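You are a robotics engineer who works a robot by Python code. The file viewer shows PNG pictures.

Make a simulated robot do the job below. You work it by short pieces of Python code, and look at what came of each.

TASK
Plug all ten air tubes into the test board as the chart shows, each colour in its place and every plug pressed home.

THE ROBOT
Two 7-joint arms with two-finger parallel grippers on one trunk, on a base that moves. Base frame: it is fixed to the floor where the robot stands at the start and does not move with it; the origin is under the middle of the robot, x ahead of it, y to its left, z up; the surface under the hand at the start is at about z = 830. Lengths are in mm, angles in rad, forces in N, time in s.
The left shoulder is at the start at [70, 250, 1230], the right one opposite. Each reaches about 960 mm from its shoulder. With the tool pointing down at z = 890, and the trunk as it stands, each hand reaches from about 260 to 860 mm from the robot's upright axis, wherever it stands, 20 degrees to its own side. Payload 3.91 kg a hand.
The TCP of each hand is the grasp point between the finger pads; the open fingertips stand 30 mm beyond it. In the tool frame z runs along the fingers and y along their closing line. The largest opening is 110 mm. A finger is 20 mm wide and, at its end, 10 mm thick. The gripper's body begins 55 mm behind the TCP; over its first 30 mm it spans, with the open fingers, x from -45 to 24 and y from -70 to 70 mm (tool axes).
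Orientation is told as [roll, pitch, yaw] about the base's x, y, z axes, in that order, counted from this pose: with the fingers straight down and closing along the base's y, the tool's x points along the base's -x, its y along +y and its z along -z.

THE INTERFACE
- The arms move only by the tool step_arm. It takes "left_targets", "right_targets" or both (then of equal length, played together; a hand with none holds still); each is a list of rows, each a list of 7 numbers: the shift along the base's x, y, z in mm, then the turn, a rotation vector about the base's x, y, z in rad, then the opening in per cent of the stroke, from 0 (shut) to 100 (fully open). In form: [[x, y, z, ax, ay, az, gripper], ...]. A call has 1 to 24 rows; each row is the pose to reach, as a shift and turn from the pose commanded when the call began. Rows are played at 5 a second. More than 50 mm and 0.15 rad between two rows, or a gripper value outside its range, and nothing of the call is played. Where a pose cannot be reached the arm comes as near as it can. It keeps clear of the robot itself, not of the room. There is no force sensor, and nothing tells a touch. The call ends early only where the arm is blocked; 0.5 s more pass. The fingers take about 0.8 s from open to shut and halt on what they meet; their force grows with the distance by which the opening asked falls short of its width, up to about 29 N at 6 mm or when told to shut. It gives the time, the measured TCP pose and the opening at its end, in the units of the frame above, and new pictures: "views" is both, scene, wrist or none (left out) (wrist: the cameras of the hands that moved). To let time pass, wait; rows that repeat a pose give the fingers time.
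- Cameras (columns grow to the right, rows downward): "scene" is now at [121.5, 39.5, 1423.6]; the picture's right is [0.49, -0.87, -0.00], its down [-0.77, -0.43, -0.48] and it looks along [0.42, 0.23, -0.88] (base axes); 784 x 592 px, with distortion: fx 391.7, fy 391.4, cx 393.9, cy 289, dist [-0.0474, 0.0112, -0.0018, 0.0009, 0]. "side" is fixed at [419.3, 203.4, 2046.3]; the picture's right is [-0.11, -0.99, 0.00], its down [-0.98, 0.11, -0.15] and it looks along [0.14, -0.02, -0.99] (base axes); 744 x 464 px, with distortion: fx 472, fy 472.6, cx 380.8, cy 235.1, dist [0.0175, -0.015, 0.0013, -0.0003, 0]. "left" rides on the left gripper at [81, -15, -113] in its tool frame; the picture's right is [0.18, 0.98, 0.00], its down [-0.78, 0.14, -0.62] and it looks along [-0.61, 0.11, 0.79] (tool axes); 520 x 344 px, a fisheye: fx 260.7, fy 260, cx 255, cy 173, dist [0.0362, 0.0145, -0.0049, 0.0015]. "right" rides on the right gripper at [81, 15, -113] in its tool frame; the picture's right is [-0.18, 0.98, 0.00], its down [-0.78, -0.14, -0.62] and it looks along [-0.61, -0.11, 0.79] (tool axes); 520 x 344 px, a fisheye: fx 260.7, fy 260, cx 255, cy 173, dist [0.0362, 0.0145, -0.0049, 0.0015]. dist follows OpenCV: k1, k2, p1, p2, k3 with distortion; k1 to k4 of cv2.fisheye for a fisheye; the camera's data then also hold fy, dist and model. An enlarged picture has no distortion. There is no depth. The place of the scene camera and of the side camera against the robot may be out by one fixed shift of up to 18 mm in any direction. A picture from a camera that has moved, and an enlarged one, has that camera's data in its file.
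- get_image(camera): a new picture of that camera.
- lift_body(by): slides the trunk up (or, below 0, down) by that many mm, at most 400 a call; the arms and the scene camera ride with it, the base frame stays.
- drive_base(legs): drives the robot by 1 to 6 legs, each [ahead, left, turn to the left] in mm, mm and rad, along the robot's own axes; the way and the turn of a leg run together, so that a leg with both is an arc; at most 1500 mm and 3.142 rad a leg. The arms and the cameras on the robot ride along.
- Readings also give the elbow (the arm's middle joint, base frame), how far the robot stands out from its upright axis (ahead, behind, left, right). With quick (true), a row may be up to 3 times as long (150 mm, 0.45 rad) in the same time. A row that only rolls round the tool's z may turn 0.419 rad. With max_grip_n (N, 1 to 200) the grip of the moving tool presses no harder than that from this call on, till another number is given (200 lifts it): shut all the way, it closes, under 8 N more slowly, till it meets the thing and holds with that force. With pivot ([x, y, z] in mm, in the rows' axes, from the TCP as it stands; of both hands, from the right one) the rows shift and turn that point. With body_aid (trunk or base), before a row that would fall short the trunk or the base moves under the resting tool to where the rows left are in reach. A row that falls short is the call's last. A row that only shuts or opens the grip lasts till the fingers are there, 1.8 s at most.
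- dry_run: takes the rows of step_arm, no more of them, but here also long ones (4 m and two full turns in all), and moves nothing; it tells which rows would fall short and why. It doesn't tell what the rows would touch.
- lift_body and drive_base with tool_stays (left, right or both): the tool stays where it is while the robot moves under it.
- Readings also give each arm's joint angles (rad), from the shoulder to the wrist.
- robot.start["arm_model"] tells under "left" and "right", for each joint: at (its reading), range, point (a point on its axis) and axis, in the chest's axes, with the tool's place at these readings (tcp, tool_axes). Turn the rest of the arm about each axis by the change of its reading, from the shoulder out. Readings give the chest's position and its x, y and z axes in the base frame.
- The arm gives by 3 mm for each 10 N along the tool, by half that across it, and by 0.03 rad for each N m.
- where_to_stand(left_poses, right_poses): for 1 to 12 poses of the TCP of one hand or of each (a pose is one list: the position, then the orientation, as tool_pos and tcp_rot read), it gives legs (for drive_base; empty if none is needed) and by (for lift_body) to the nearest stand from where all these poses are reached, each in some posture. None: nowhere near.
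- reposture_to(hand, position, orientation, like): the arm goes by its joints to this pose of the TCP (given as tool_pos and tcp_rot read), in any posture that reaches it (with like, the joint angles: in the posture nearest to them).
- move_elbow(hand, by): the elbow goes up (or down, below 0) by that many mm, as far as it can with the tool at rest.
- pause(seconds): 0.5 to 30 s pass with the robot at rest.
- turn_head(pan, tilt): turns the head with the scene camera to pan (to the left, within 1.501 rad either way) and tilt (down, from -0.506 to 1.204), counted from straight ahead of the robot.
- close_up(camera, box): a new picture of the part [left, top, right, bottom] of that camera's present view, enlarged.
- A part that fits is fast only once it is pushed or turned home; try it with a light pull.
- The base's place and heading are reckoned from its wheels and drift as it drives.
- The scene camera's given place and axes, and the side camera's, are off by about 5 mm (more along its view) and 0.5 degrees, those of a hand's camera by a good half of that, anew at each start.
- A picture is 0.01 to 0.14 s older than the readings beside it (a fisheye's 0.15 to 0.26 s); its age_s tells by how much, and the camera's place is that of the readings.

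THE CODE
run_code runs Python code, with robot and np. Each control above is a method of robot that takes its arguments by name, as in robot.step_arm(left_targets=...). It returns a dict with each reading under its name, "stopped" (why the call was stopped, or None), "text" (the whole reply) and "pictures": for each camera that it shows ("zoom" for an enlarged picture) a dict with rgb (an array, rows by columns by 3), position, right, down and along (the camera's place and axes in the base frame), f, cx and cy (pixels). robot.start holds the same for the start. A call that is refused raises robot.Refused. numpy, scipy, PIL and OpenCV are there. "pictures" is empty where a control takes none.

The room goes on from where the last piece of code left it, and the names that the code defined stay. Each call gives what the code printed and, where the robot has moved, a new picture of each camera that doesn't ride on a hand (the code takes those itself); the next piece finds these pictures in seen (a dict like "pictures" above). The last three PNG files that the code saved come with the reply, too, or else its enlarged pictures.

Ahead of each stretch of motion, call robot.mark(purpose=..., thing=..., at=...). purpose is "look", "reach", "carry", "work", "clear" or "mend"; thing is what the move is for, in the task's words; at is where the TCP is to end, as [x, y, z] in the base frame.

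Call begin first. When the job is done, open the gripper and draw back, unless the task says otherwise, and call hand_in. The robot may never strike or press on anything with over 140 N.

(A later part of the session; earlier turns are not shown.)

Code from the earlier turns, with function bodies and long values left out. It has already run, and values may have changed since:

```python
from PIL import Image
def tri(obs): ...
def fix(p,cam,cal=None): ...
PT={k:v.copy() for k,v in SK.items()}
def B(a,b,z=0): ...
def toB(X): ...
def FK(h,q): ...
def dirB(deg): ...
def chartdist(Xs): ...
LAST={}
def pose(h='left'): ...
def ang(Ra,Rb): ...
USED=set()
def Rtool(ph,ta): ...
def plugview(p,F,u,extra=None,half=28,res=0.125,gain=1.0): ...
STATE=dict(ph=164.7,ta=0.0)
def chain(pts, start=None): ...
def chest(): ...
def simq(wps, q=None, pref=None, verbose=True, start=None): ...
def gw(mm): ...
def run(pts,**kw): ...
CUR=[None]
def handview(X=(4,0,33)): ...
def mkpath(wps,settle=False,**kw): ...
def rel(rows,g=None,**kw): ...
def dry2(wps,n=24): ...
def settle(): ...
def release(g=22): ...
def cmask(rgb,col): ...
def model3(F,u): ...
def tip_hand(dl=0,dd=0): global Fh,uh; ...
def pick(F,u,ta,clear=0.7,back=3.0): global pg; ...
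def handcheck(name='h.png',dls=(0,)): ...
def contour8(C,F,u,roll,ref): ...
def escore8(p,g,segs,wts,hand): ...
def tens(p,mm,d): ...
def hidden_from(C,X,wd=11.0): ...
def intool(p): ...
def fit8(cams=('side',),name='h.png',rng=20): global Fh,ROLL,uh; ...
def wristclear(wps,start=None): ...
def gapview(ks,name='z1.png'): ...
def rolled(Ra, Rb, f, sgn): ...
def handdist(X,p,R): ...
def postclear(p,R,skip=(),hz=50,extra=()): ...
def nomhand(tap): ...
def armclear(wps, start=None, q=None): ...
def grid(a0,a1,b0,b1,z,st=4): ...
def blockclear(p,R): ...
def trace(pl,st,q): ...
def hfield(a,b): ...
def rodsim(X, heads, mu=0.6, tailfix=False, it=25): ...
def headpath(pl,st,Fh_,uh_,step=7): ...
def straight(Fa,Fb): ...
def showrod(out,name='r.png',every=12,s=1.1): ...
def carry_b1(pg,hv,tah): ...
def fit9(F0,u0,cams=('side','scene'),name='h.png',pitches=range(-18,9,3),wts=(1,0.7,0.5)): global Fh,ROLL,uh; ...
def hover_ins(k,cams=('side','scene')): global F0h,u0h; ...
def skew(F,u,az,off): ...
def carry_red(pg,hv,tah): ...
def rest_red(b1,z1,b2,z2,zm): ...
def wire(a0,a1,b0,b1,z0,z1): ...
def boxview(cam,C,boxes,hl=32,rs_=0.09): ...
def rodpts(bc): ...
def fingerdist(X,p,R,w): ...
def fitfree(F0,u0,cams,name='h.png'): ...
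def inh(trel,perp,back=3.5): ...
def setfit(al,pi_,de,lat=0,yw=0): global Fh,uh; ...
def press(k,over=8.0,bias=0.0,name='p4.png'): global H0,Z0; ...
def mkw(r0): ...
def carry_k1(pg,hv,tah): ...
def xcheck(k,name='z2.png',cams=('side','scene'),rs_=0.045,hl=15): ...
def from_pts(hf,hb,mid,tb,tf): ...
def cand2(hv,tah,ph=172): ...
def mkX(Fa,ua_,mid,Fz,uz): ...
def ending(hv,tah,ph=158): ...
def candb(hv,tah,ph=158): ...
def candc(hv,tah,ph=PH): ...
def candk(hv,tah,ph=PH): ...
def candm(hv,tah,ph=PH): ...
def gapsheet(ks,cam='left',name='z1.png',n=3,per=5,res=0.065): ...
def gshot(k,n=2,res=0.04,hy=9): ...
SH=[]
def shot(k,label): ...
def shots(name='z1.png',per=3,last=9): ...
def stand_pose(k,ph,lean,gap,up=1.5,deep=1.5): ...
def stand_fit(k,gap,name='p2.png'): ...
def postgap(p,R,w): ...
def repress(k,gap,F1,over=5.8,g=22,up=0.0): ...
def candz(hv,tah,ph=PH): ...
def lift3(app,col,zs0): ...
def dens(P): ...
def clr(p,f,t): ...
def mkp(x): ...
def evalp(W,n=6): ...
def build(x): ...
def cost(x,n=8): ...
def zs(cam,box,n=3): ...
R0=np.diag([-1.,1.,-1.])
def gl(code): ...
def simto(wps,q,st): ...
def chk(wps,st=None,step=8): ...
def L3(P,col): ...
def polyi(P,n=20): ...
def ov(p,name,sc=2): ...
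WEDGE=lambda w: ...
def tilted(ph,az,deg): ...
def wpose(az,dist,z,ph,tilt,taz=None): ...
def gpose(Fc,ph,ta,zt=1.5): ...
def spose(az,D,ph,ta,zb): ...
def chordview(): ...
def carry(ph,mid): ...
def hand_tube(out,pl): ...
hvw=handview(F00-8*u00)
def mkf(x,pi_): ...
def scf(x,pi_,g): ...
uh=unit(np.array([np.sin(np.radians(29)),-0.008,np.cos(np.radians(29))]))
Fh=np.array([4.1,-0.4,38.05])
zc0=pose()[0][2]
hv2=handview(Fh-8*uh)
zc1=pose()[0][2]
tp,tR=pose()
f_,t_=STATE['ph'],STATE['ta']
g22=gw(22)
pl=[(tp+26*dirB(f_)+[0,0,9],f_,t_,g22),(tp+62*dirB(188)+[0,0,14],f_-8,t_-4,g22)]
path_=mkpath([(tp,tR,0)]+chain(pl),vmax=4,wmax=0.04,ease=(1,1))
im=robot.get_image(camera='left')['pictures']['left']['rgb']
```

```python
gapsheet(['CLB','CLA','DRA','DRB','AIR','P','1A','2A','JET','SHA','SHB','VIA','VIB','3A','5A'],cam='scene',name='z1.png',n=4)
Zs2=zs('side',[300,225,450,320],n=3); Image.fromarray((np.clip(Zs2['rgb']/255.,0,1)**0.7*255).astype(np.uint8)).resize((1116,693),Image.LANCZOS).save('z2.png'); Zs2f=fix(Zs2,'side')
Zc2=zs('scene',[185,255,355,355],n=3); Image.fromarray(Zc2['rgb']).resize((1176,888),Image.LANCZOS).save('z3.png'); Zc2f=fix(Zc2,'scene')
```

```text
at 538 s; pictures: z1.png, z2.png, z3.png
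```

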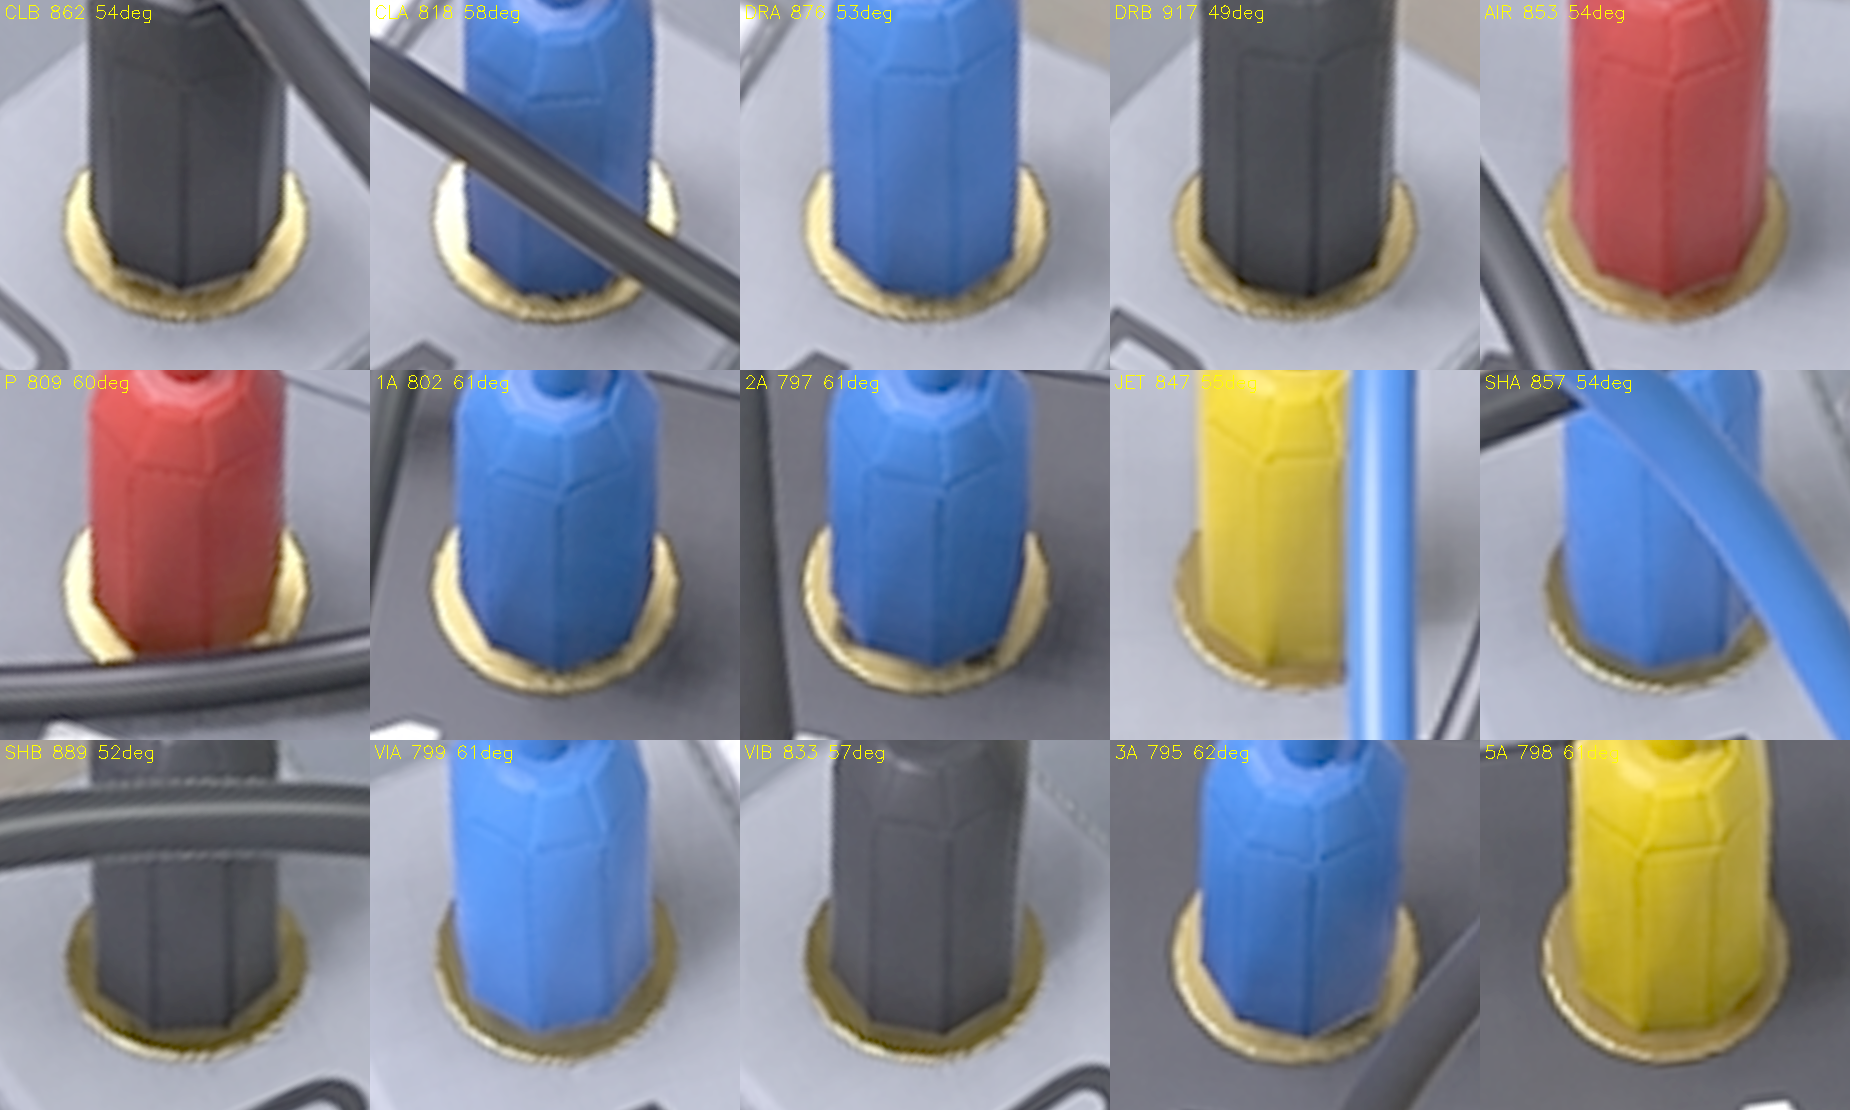

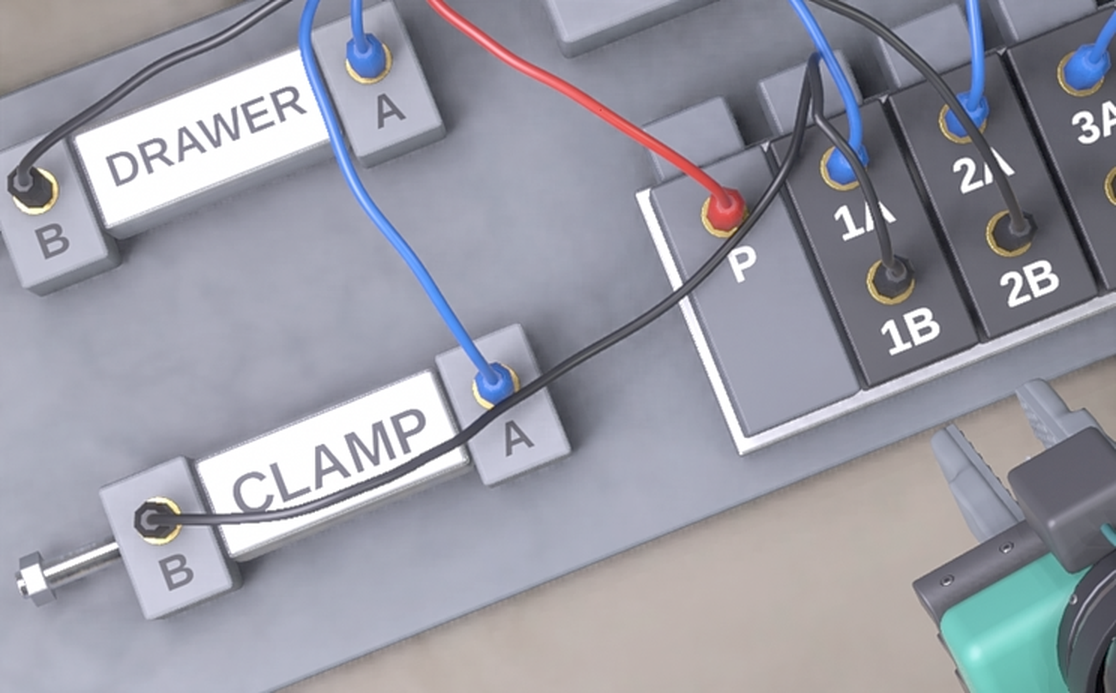

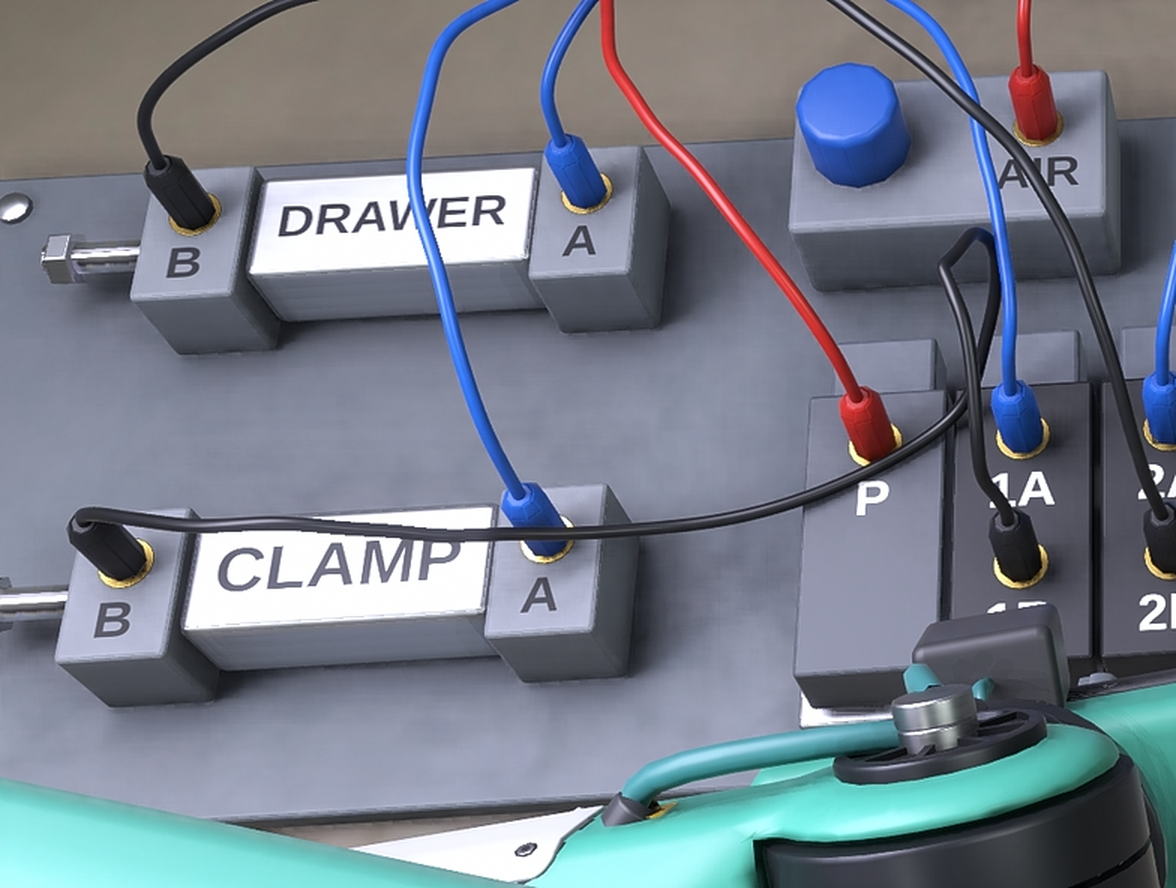

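```python
assert np.allclose(R0,np.diag([-1,1,-1]))
tp,tR=pose(); f_,t_=STATE['ph'],STATE['ta']; print(np.degrees(ang(tR,Rtool(f_,t_))))
pgV,taV=stand_pose('VIA',142,20,0.4,up=1.0,deep=2)
WV=[(tp,f_,t_),(B(10,-104,926),170,-16),(B(-76,-90,934),151,-8),(B(-126,-81,931),138,-5),(B(-169,-54.5,914.5),139,-10),(B(-184,-51,915),142,-14),(pgV,142,taV)]
Ev=evalp(WV,n=8)
for i_ in range(len(WV)-1): print(i_,Ev[8*i_:8*i_+8].min(0))
def fore(q):
    C,Rc=chest(); P=FK('left',q)[2]; e_,w_=C+Rc@P[3],C+Rc@P[5]; s_=C+Rc@P[1]
    return round(chartdist(e_+(w_-e_)*np.linspace(0,1,20)[:,None]).min()),np.round(toB(e_)),np.round(toB(w_))
def walk(W_,q):
    for A,Bq in zip(W_[:-1],W_[1:]):
        q,mm,wo=simq(chain([(*Bq,0)],start=(*A,0)),q=q,start=(A[0],Rtool(A[1],A[2])),verbose=False); print(np.round(toB(Bq[0])),fore(q),'margin %.2f j%d'%(mm.min(),mm.argmin()+1))
    return q
print('low elbow'); walk(WV,np.array(LAST['left_joint angles']))
```

```text
0.2636025321682604
0 [ 81.98  41.77  16.89 377.18]
1 [ 36.51  30.51  27.91 391.25]
2 [ 26.19   8.97  34.07 451.22]
3 [ 27.4    8.66  18.83 495.86]
4 [ 29.54   9.1   16.72 534.58]
5 [ 27.92   4.58   5.95 537.34]
low elbow
[  10. -104.  926.] (146, array([ 383., -204., 1057.]), array([  19., -156., 1109.])) margin 0.29 j4
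[-76. -90. 934.] (95, array([ 302., -137., 1064.]), array([ -63., -113., 1122.])) margin 0.31 j6
[-126.  -81.  931.] (90, array([ 253., -102., 1082.]), array([-115.,  -93., 1120.])) margin 0.32 j6
[-169.  -54.  914.] (98, array([ 222.,  -98., 1083.]), array([-147.,  -79., 1102.])) margin 0.39 j6
[-184.  -51.  915.] (89, array([ 214., -102., 1079.]), array([-156.,  -87., 1099.])) margin 0.48 j6
[-197.  -36.  903.] (89, array([ 213., -105., 1076.]), array([-157.,  -87., 1081.])) margin 0.55 j6
at 538 s; pictures: none, as the robot has not moved
```

```python
plV=[(w[0],w[1],w[2],g22) for w in WV[1:]]
d_=dry2(chain(plV)); print(d_)
if 'every row' in d_:
    robot.mark(purpose='reach',thing='blue plug in VICE A, not quite flush',at=list(map(float,pgV)))
    ok=run(plV[:3],vmax=24,settle=True); settle(); tp,tR=pose(); print(ok,toB(tp),np.degrees(ang(tR,Rtool(138,-5))),fore(np.array(LAST['left_joint angles'])))
    im=robot.get_image(camera='left')['pictures']['left']['rgb']; Image.fromarray(im).resize((1040,688),Image.LANCZOS).save('p1.png')
    gapsheet(['VIA','VIB','SHA','SHB','5A'],cam='left',name='z1.png')
```

```text
every row is in reach
err [ 0.41 -0.68  0.3 ] [-2.54  3.82 -2.82]
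t 540.9 left [518.8, -107.0, 931.3] [-0.004, -0.085, -0.469] w 21.4 q [0.553, 0.284, -1.157, 1.857, 0.572, -1.73, 0.757] elbow [373.7, 244.0, 1055.9] chest [95.2, -105.9, 1381.9]
True [-126.86  -80.81  931.4 ] 0.23367880221663476 (88, array([ 245., -132., 1057.]), array([-118.,  -97., 1123.]))
at 541 s; pictures: scene, side, p1.png, z1.png
```

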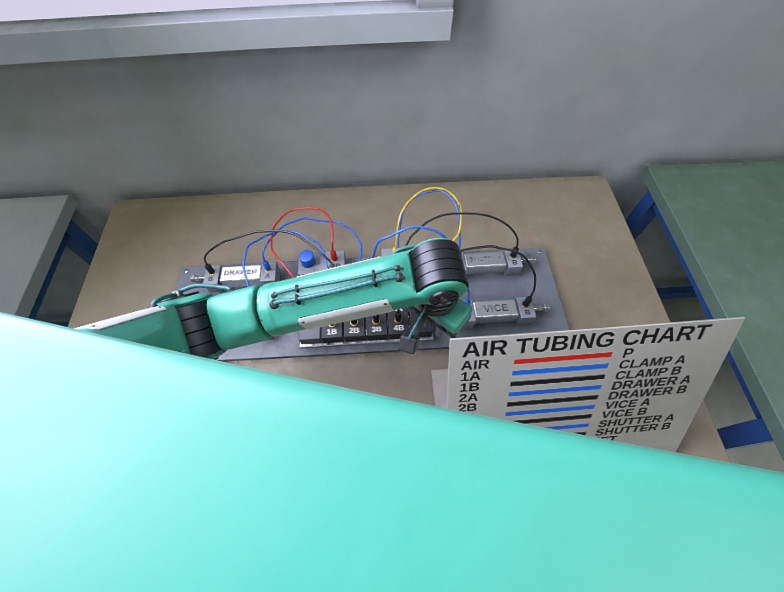

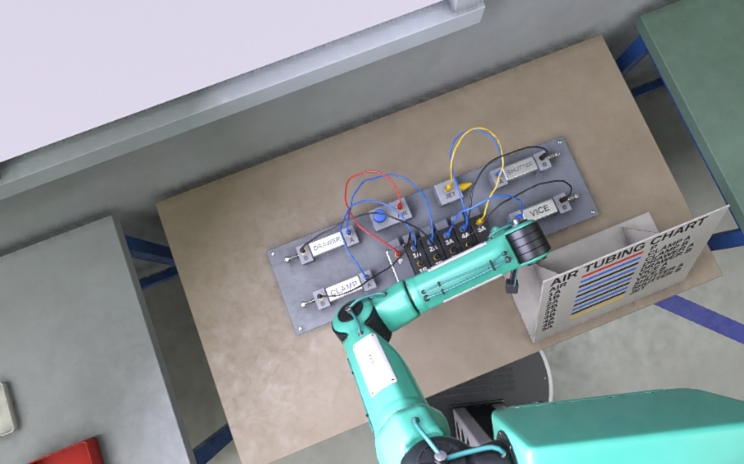

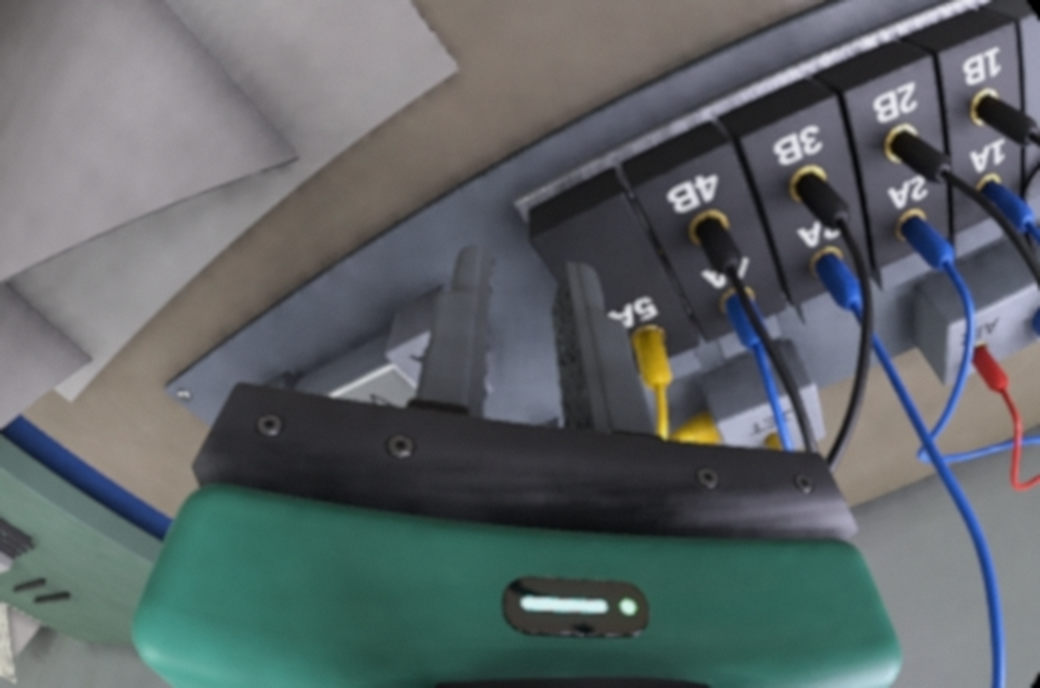

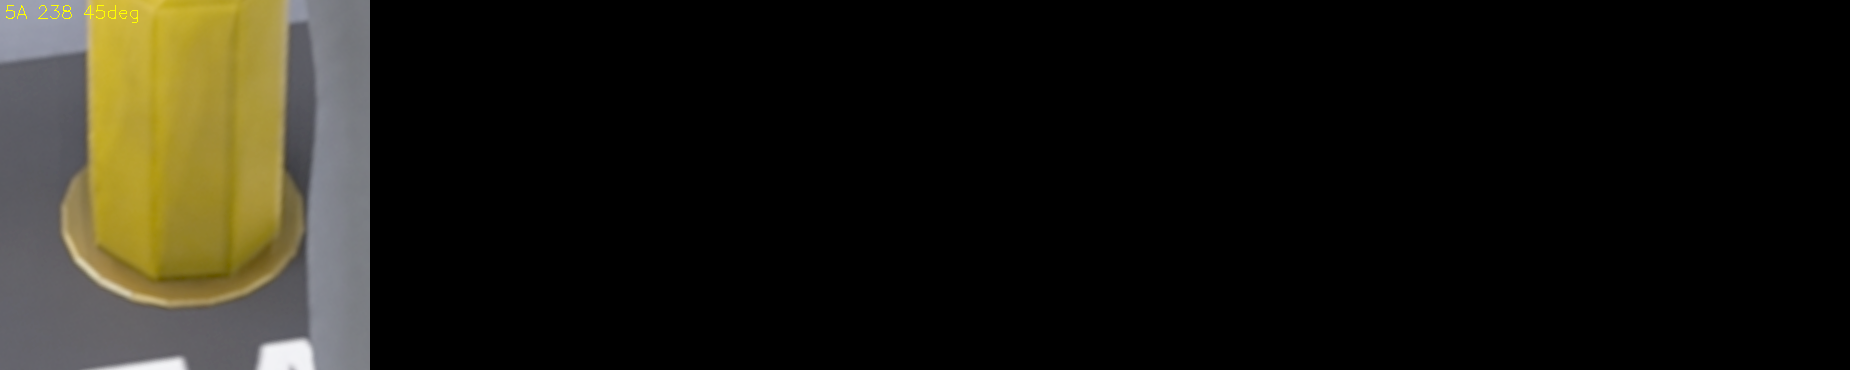

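```python
ok=run(plV[3:5],vmax=14,settle=True); settle(); tp,tR=pose(); print(ok,toB(tp),fore(np.array(LAST['left_joint angles'])))
F1,u1,s=stand_fit('VIA',0.4)
im=robot.get_image(camera='left')['pictures']['left']['rgb']; Image.fromarray(im).resize((1040,688),Image.LANCZOS).save('p1.png')
```

```text
err [0.59 0.97 1.6 ] [ 8.18 -3.08 -3.12]
t 543.4 left [563.2, -153.4, 916.6] [0.009, -0.244, -0.402] w 21.4 q [0.578, 0.192, -1.189, 1.716, 0.428, -1.58, 0.81] elbow [383.1, 208.7, 1049.4] chest [95.4, -106.3, 1381.4]
True [-183.2   -50.27  916.7 ] (82, array([ 207., -130., 1056.]), array([-159.,  -91., 1103.]))
VIA face in tool [-19.71  -0.22  53.54] by reading [-19.08  -1.87  56.06] score 0.48 corner behind face 15.7
at 544 s; pictures: scene, side, p2.png, p1.png
```

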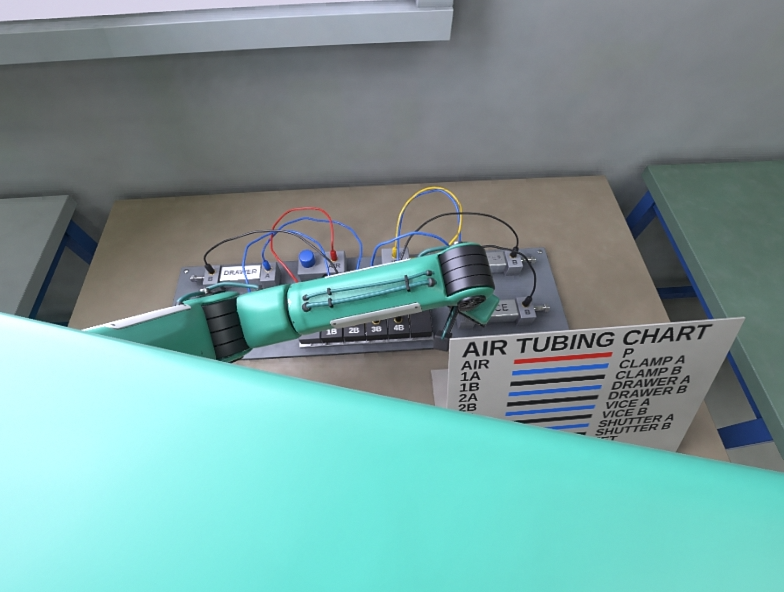

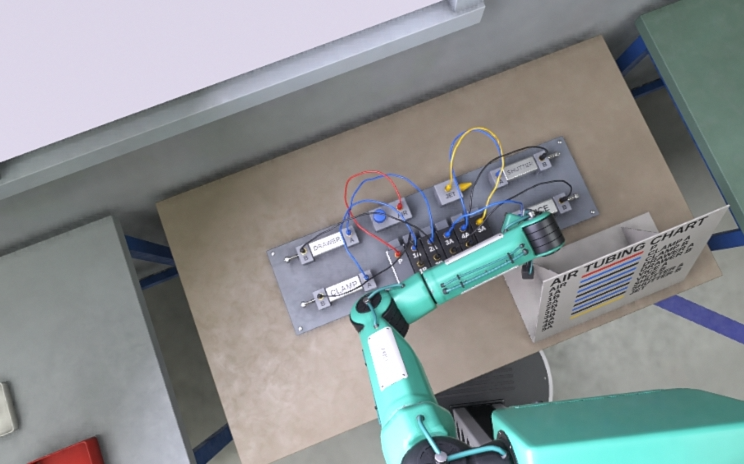

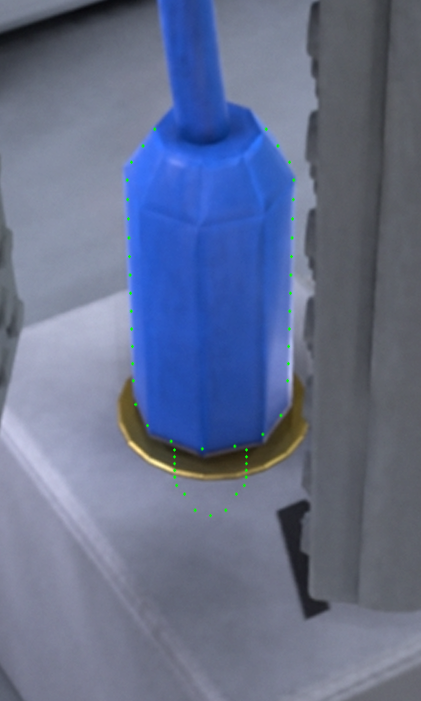

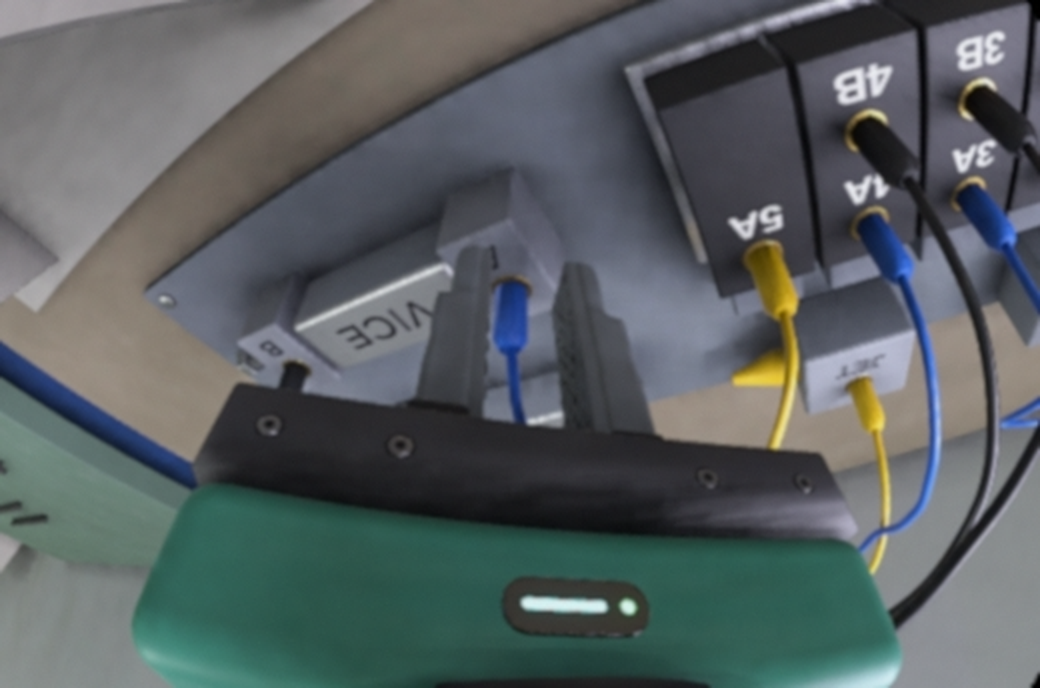

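```python
tp,tR=pose(); F0_=tR.T@(PT['VIA']+[0,0,0.4]-tp); off_=tR@(F1-F0_); print(off_)
ok=run([(pgV+off_*[1,1,0.8],142,taV,g22)],vmax=8,settle=True); settle(); F1,u1,s=stand_fit('VIA',0.4)
```

```text
[0.63 1.49 2.62]
err [-0.11 -1.97 -0.5 ] [-6.81  0.75  0.31]
t 545.3 left [581.2, -162.9, 904.1] [-0.007, -0.351, -0.394] w 21.4 q [0.562, 0.195, -1.197, 1.684, 0.344, -1.457, 0.819] elbow [377.3, 208.7, 1049.8] chest [95.4, -106.3, 1381.4]
VIA face in tool [ 0.86 -0.34 36.26] by reading [ 1.89  0.32 39.06] score 0.45 corner behind face 2.7
at 546 s; pictures: scene, side, p2.png
```

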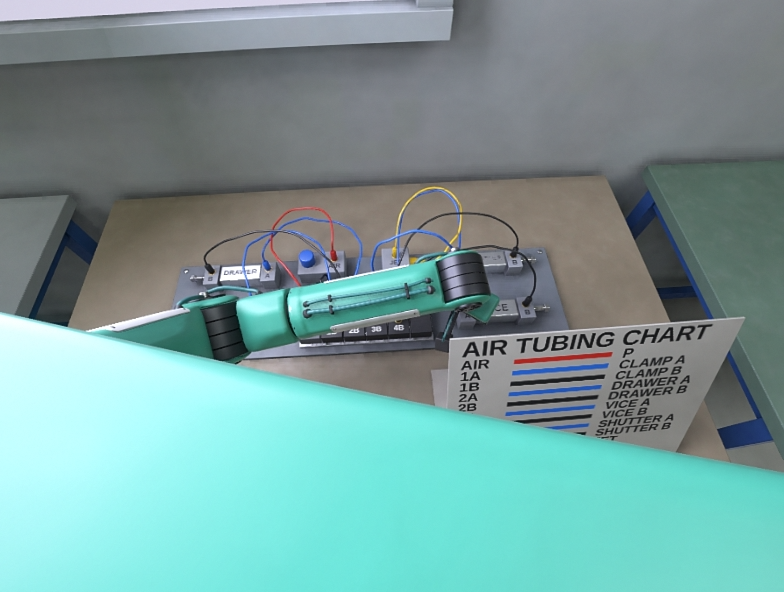

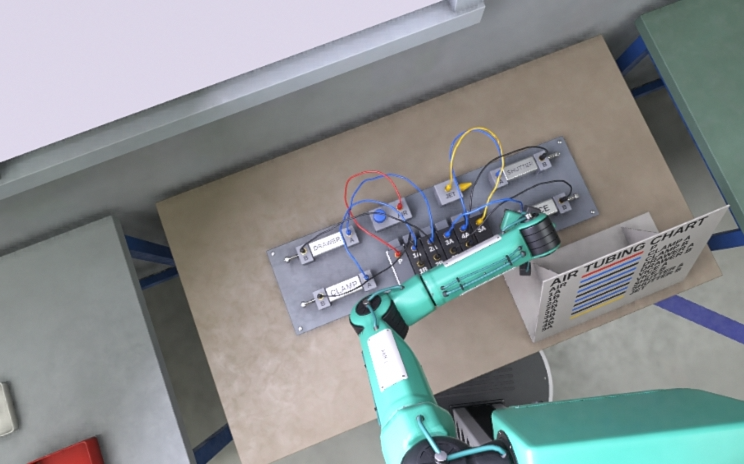

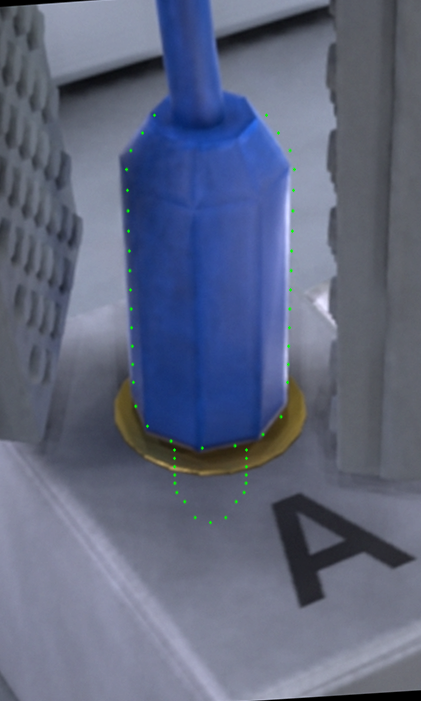

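```python
print(repress('VIA',0.4,F1+[0,0.1,0],over=5.8,g=22,up=0.5))
```

```text
t 546.7 left [580.7, -160.7, 904.6] [-0.006, -0.351, -0.392] w 11.2 q [0.564, 0.195, -1.197, 1.682, 0.346, -1.457, 0.817] elbow [381.5, 206.5, 1050.2] chest [95.3, -106.2, 1381.4]
t 547.6 left [580.1, -162.0, 902.7] [-0.002, -0.357, -0.392] w 11.2 q [0.562, 0.195, -1.199, 1.679, 0.337, -1.45, 0.819] elbow [379.0, 208.7, 1051.1] chest [93.8, -104.9, 1381.8]
t 548.2 left [580.3, -162.1, 902.8] [-0.003, -0.352, -0.393] w 11.2 q [0.562, 0.195, -1.197, 1.681, 0.34, -1.457, 0.817] elbow [379.0, 208.7, 1051.1] chest [95.5, -105.8, 1381.2]
t 548.8 left [579.9, -162.4, 902.9] [-0.003, -0.35, -0.393] w 21.4 q [0.562, 0.194, -1.197, 1.679, 0.342, -1.459, 0.817] elbow [380.5, 207.9, 1047.1] chest [95.3, -105.8, 1381.4]
True
at 549 s; pictures: scene, side, z1.png
```

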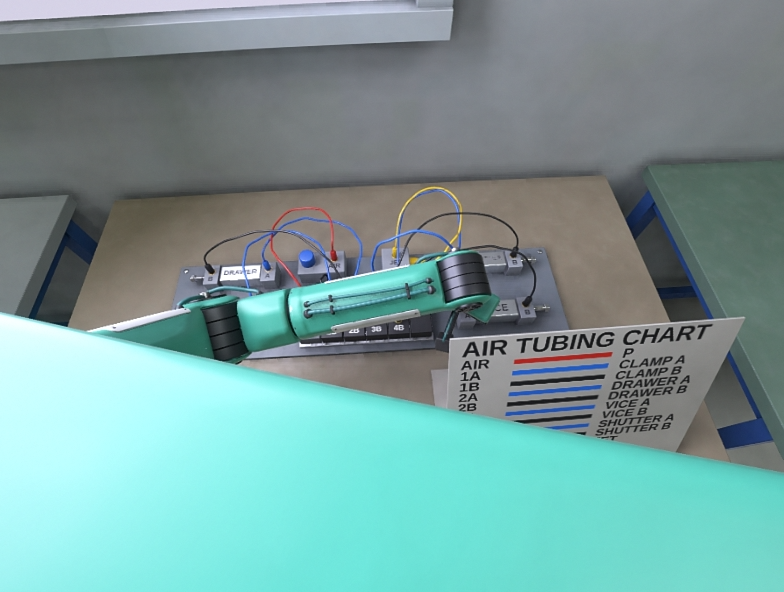

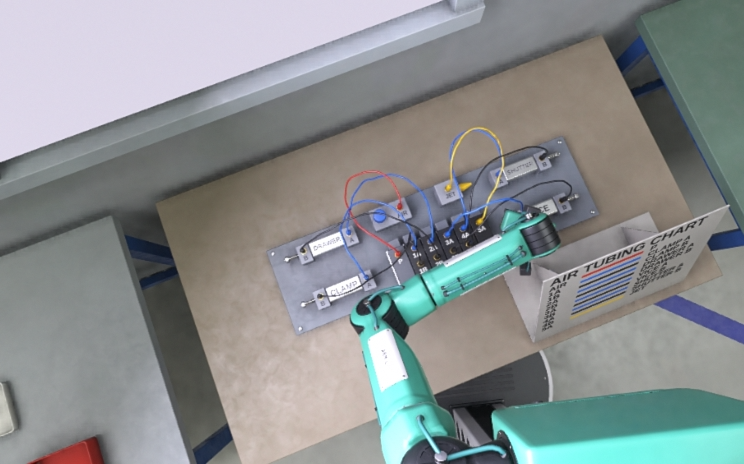

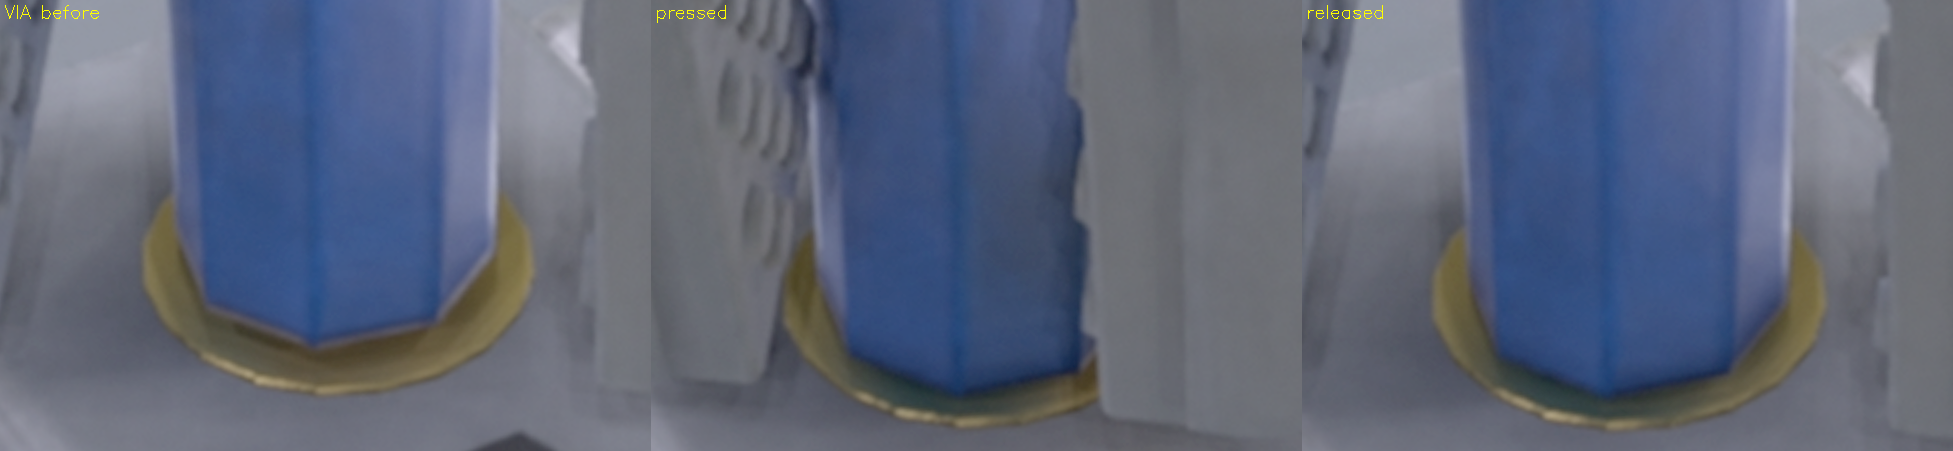

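```python
sS=Zs2f['rgb'].shape[1]/1116; sC=Zc2f['rgb'].shape[1]/1176
AS=polyi([(160,519),(215,520),(290,510),(370,481),(450,445),(500,408),(570,363),(650,318),(720,258),(785,180),(812,70)],n=15)*sS
T1B=[]
for px in [(95,515),(130,520),(200,526),(290,523),(380,531),(500,535),(620,528),(720,519),(810,497),(900,457),(955,412)]:
    r_=[tri([(Zc2f,np.array(px)*sC),(Zs2f,a)]) for a in AS]; j=int(np.argmin([x[1][0] for x in r_])); T1B.append(r_[j][0]); print(np.round(toB(r_[j][0])),round(r_[j][1][0],2),end=' ')
T1B=np.array(T1B); print()
T1Bd=np.vstack([polyi(T1B,6),polyi([B(66,-42,893),B(76,-10,935),B(78,10,940),B(72,28,905),B(90,0,875)],6)])
TCLA=polyi([B(204,-26,895),B(212,30,960),B(205,70,1010)],8); TDRB=polyi([B(326,94,895),B(322,100,930),B(280,110,980)],8)
PHC,LEANC=80,32; pgC,taC=stand_pose('CLB',PHC,LEANC,1.2,up=1.0,deep=1.5); print(toB(pgC),taC)
tp,tR=pose()
WC=[(tp,142,taV),(B(-184,-51,915),142,-14),(B(-169,-54.5,914.5),139,-10),(B(-126,-81,931),138,-5),(B(-70,-96,932),143,-6),(B(70,-112,924),132,-10),(B(250,-108,924),108,-18),(B(372,-72,924),88,-28),(pgC+30*dirB(PHC)+[0,0,10],PHC,taC)]
Ev=evalp(WC,n=8)
for i_ in range(len(WC)-1):
    o=[]
    for s_ in np.arange(9)/8:
        A,Bq=WC[i_],WC[i_+1]; p=A[0]+(Bq[0]-A[0])*s_; R=Rtool(A[1]+(Bq[1]-A[1])*s_,A[2]+(Bq[2]-A[2])*s_)
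        o.append([handdist(T_,p,R).min()-2 for T_ in (T1Bd,TCLA,TDRB)]+[postgap(p,R,22)[0]])
    print(i_,Ev[8*i_:8*i_+8].min(0),np.round(np.min(o,0)))
walk(WC+[(pgC,PHC,taC)],np.array(LAST['left_joint angles']))
RC=Rtool(PHC,taC); print('at plug: tube-finger',fingerdist(T1Bd,pgC,RC,22)-2,fingerdist(T1Bd,pgC,RC,11)-2,postclear(pgC,RC,skip=('CLB',)))
plC=[(w[0],w[1],w[2],g22) for w in WC[1:]]; print(dry2(chain(plC)))
```

```text
[317. -30. 906.] 0.06 [304. -36. 911.] 0.15 [281. -42. 917.] 0.03 [256. -43. 919.] 0.15 [236. -42. 908.] 0.03 [209. -36. 890.] 0.12 [180. -29. 876.] 0.14 [153. -25. 869.] 0.05 [129. -17. 865.] 0.45 [102.  -6. 865.] 0.32 [ 85.   5. 872.] 0.29 
[343.42 -23.   902.44] -31.999999999999993
0 [ 27.53   4.24   4.89 538.45] [185. 319. 418.   6.]
1 [ 28.49   9.59  16.74 534.86] [174. 307. 406.  13.]
2 [ 27.4    8.66  16.72 500.64] [147. 275. 380.  24.]
3 [ 26.61   8.87  33.74 455.12] [111. 226. 340.  24.]
4 [ 36.38  30.49  27.26 378.34] [ 41. 115. 240.  27.]
5 [142.66  42.34  25.89 355.48] [ 38.  54. 152.  38.]
6 [352.37  97.    25.88 374.72] [ 25.  63. 127.  24.]
7 [512.97  97.    16.58 481.22] [ 29. 139.  80.  15.]
[-184.  -51.  915.] (86, array([ 209., -132., 1054.]), array([-156.,  -87., 1099.])) margin 0.44 j6
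[-169.  -54.  914.] (94, array([ 218., -126., 1059.]), array([-147.,  -79., 1102.])) margin 0.40 j6
[-126.  -81.  931.] (90, array([ 250., -121., 1065.]), array([-115.,  -93., 1120.])) margin 0.31 j6
[-70. -96. 932.] (98, array([ 309., -128., 1073.]), array([ -58., -112., 1121.])) margin 0.31 j6
[  70. -112.  924.] (224, array([ 462., -162., 1146.]), array([  94., -134., 1111.])) margin 0.27 j4
[ 250. -108.  924.] (433, array([ 583., -231., 1328.]), array([ 306., -126., 1105.])) margin 0.23 j4
[372. -72. 924.] (595, array([ 594., -253., 1385.]), array([ 461.,  -69., 1092.])) margin 0.32 j4
[373. -18. 912.] (622, array([ 584., -230., 1342.]), array([ 472.,   -0., 1074.])) margin 0.68 j5
[343. -23. 902.] (593, array([ 581., -224., 1329.]), array([ 443.,   -6., 1064.])) margin 0.72 j5
at plug: tube-finger 15.69649878661222 13.558535860947787 [(65, 'DRB', 0), (107, 'CLA', 2), (143, 'DRA', 2)]
every row is in reach
at 549 s; pictures: scene, side
```

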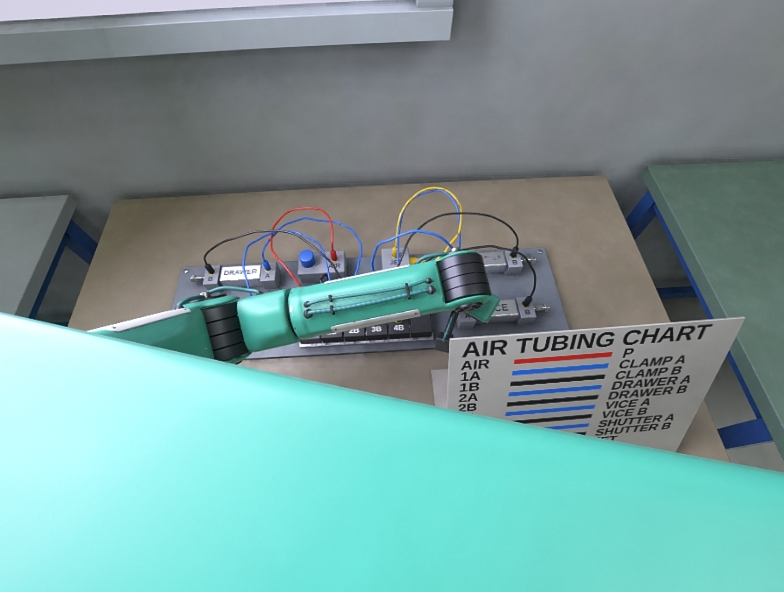

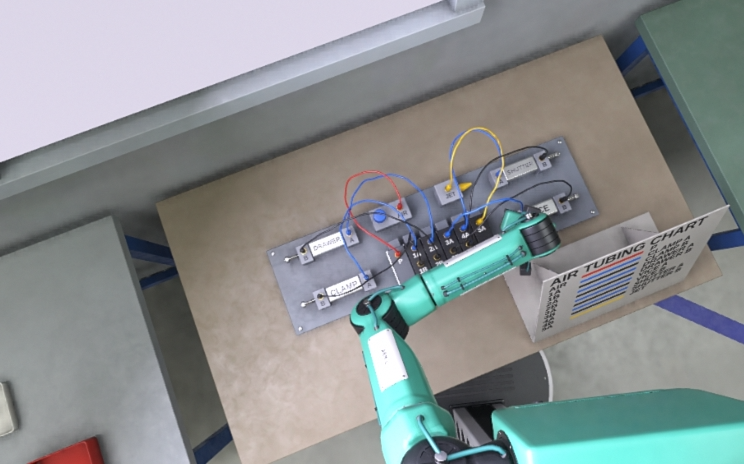

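```python
assert np.allclose(R0,np.diag([-1,1,-1]))
robot.mark(purpose='clear',thing='blue plug in VICE A',at=list(map(float,WC[4][0])))
ok=run(plC[:4],vmax=18); tp,tR=pose(); print(ok,toB(tp))
if ok:
    robot.mark(purpose='mend',thing='black plug in CLAMP B, left proud by the tug',at=list(map(float,pgC)))
    ok=run(plC[4:],vmax=32,settle=True); settle(); tp,tR=pose(); print(ok,toB(tp),np.degrees(ang(tR,RC)))
    F1,u1,s=stand_fit('CLB',1.2)
    im=robot.get_image(camera='left')['pictures']['left']['rgb']; Image.fromarray(im).resize((1040,688),Image.LANCZOS).save('p1.png')
```

```text
err [-0.27 -0.06  1.6 ] [-0.47  4.19  1.05]
t 551.8 left [488.9, -56.3, 933.6] [-0.002, -0.101, -0.378] w 21.4 q [0.483, 0.417, -1.134, 2.012, 0.552, -1.733, 0.848] elbow [343.9, 294.7, 1053.2] chest [94.3, -103.8, 1380.3]
True [-69.98 -96.28 933.6 ]
err [-0.16  1.22 -0.74] [-2.87  3.99 -3.84]
t 556.5 left [447.8, 392.9, 911.7] [-0.005, -0.561, -1.48] w 21.4 q [0.311, 1.492, -1.114, 1.698, 2.147, -0.754, -1.799] elbow [183.0, 544.9, 1341.6] chest [92.6, -102.1, 1379.7]
True [374.24 -17.81 911.7 ] 0.3254119793549631
CLB face in tool [-18.27  -0.92  62.69] by reading [-17.93   0.57  63.23] score 0.50 corner behind face 12.6
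at 557 s; pictures: scene, side, p2.png, p1.png
```

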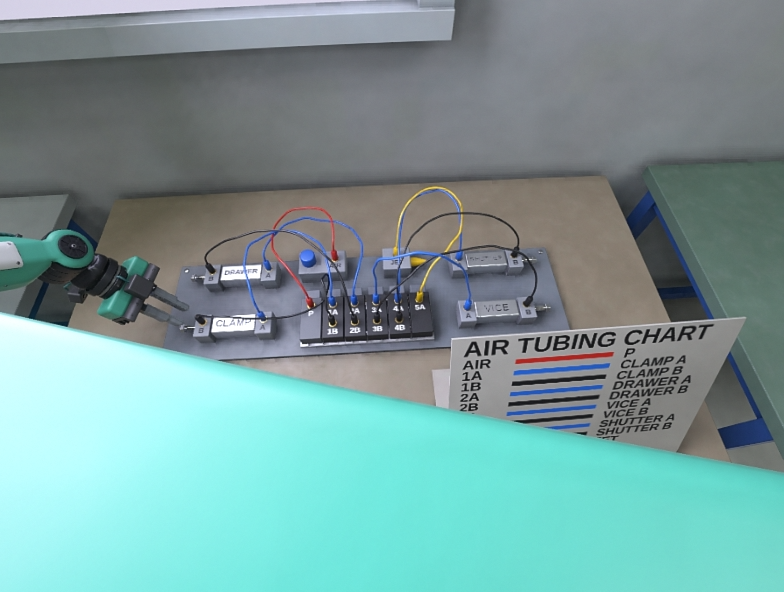

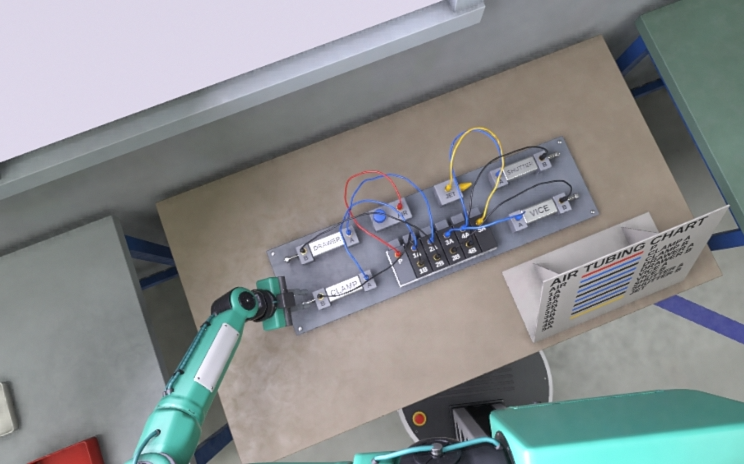

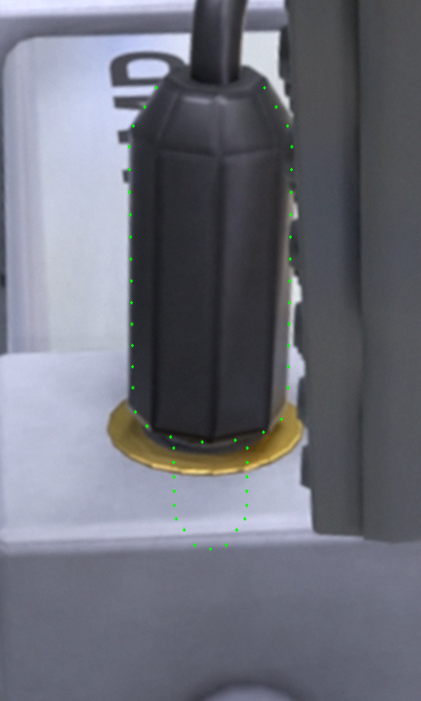

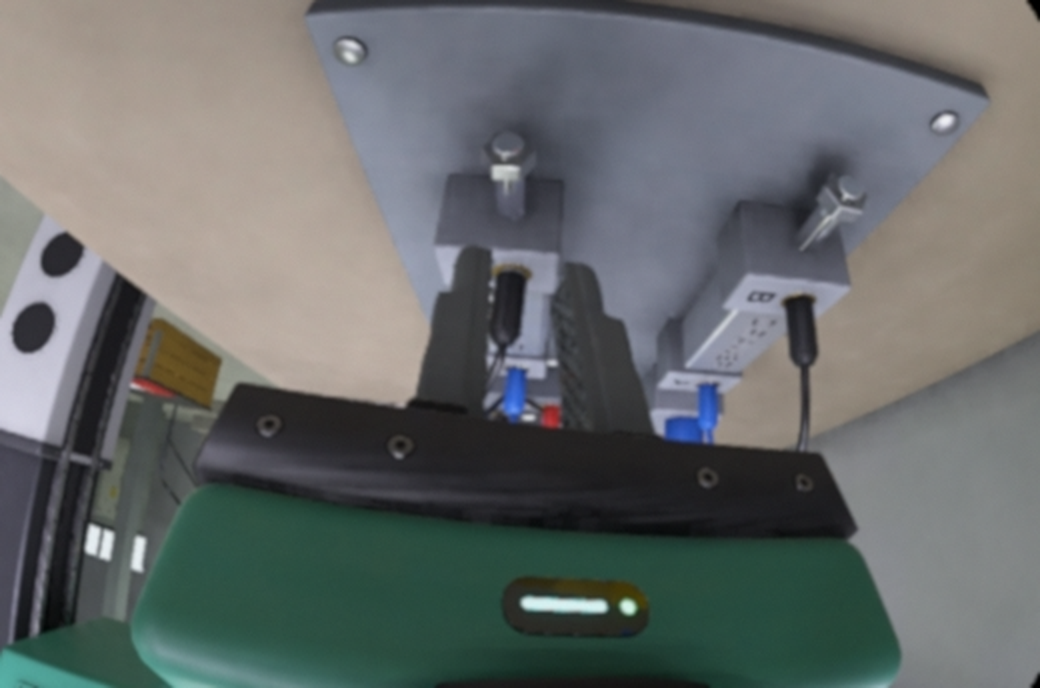

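```python
tp,tR=pose(); F0_=tR.T@(PT['CLB']+[0,0,1.2]-tp); off_=tR@(F1-F0_); print(off_)
gapsheet(['CLB','DRB','DRA','CLA'],cam='left',name='z2.png',per=4)
ok=run([(pgC+off_,PHC,taC,g22)],vmax=10,settle=True); settle(); F1,u1,s=stand_fit('CLB',1.2)
```

```text
[-1.48 -0.13  0.64]
err [ 2.17 -1.27 -1.58] [ 0.04 -5.96 -0.48]
t 558.7 left [451.4, 360.4, 901.5] [0.007, -0.559, -1.483] w 21.4 q [0.312, 1.457, -1.121, 1.747, 2.058, -0.705, -1.703] elbow [188.1, 544.2, 1321.7] chest [92.5, -102.2, 1379.7]
CLB face in tool [ 4.89 -0.65 37.85] by reading [ 4.69 -0.64 37.52] score 0.50 corner behind face 4.0
at 559 s; pictures: scene, side, z2.png, p2.png
```

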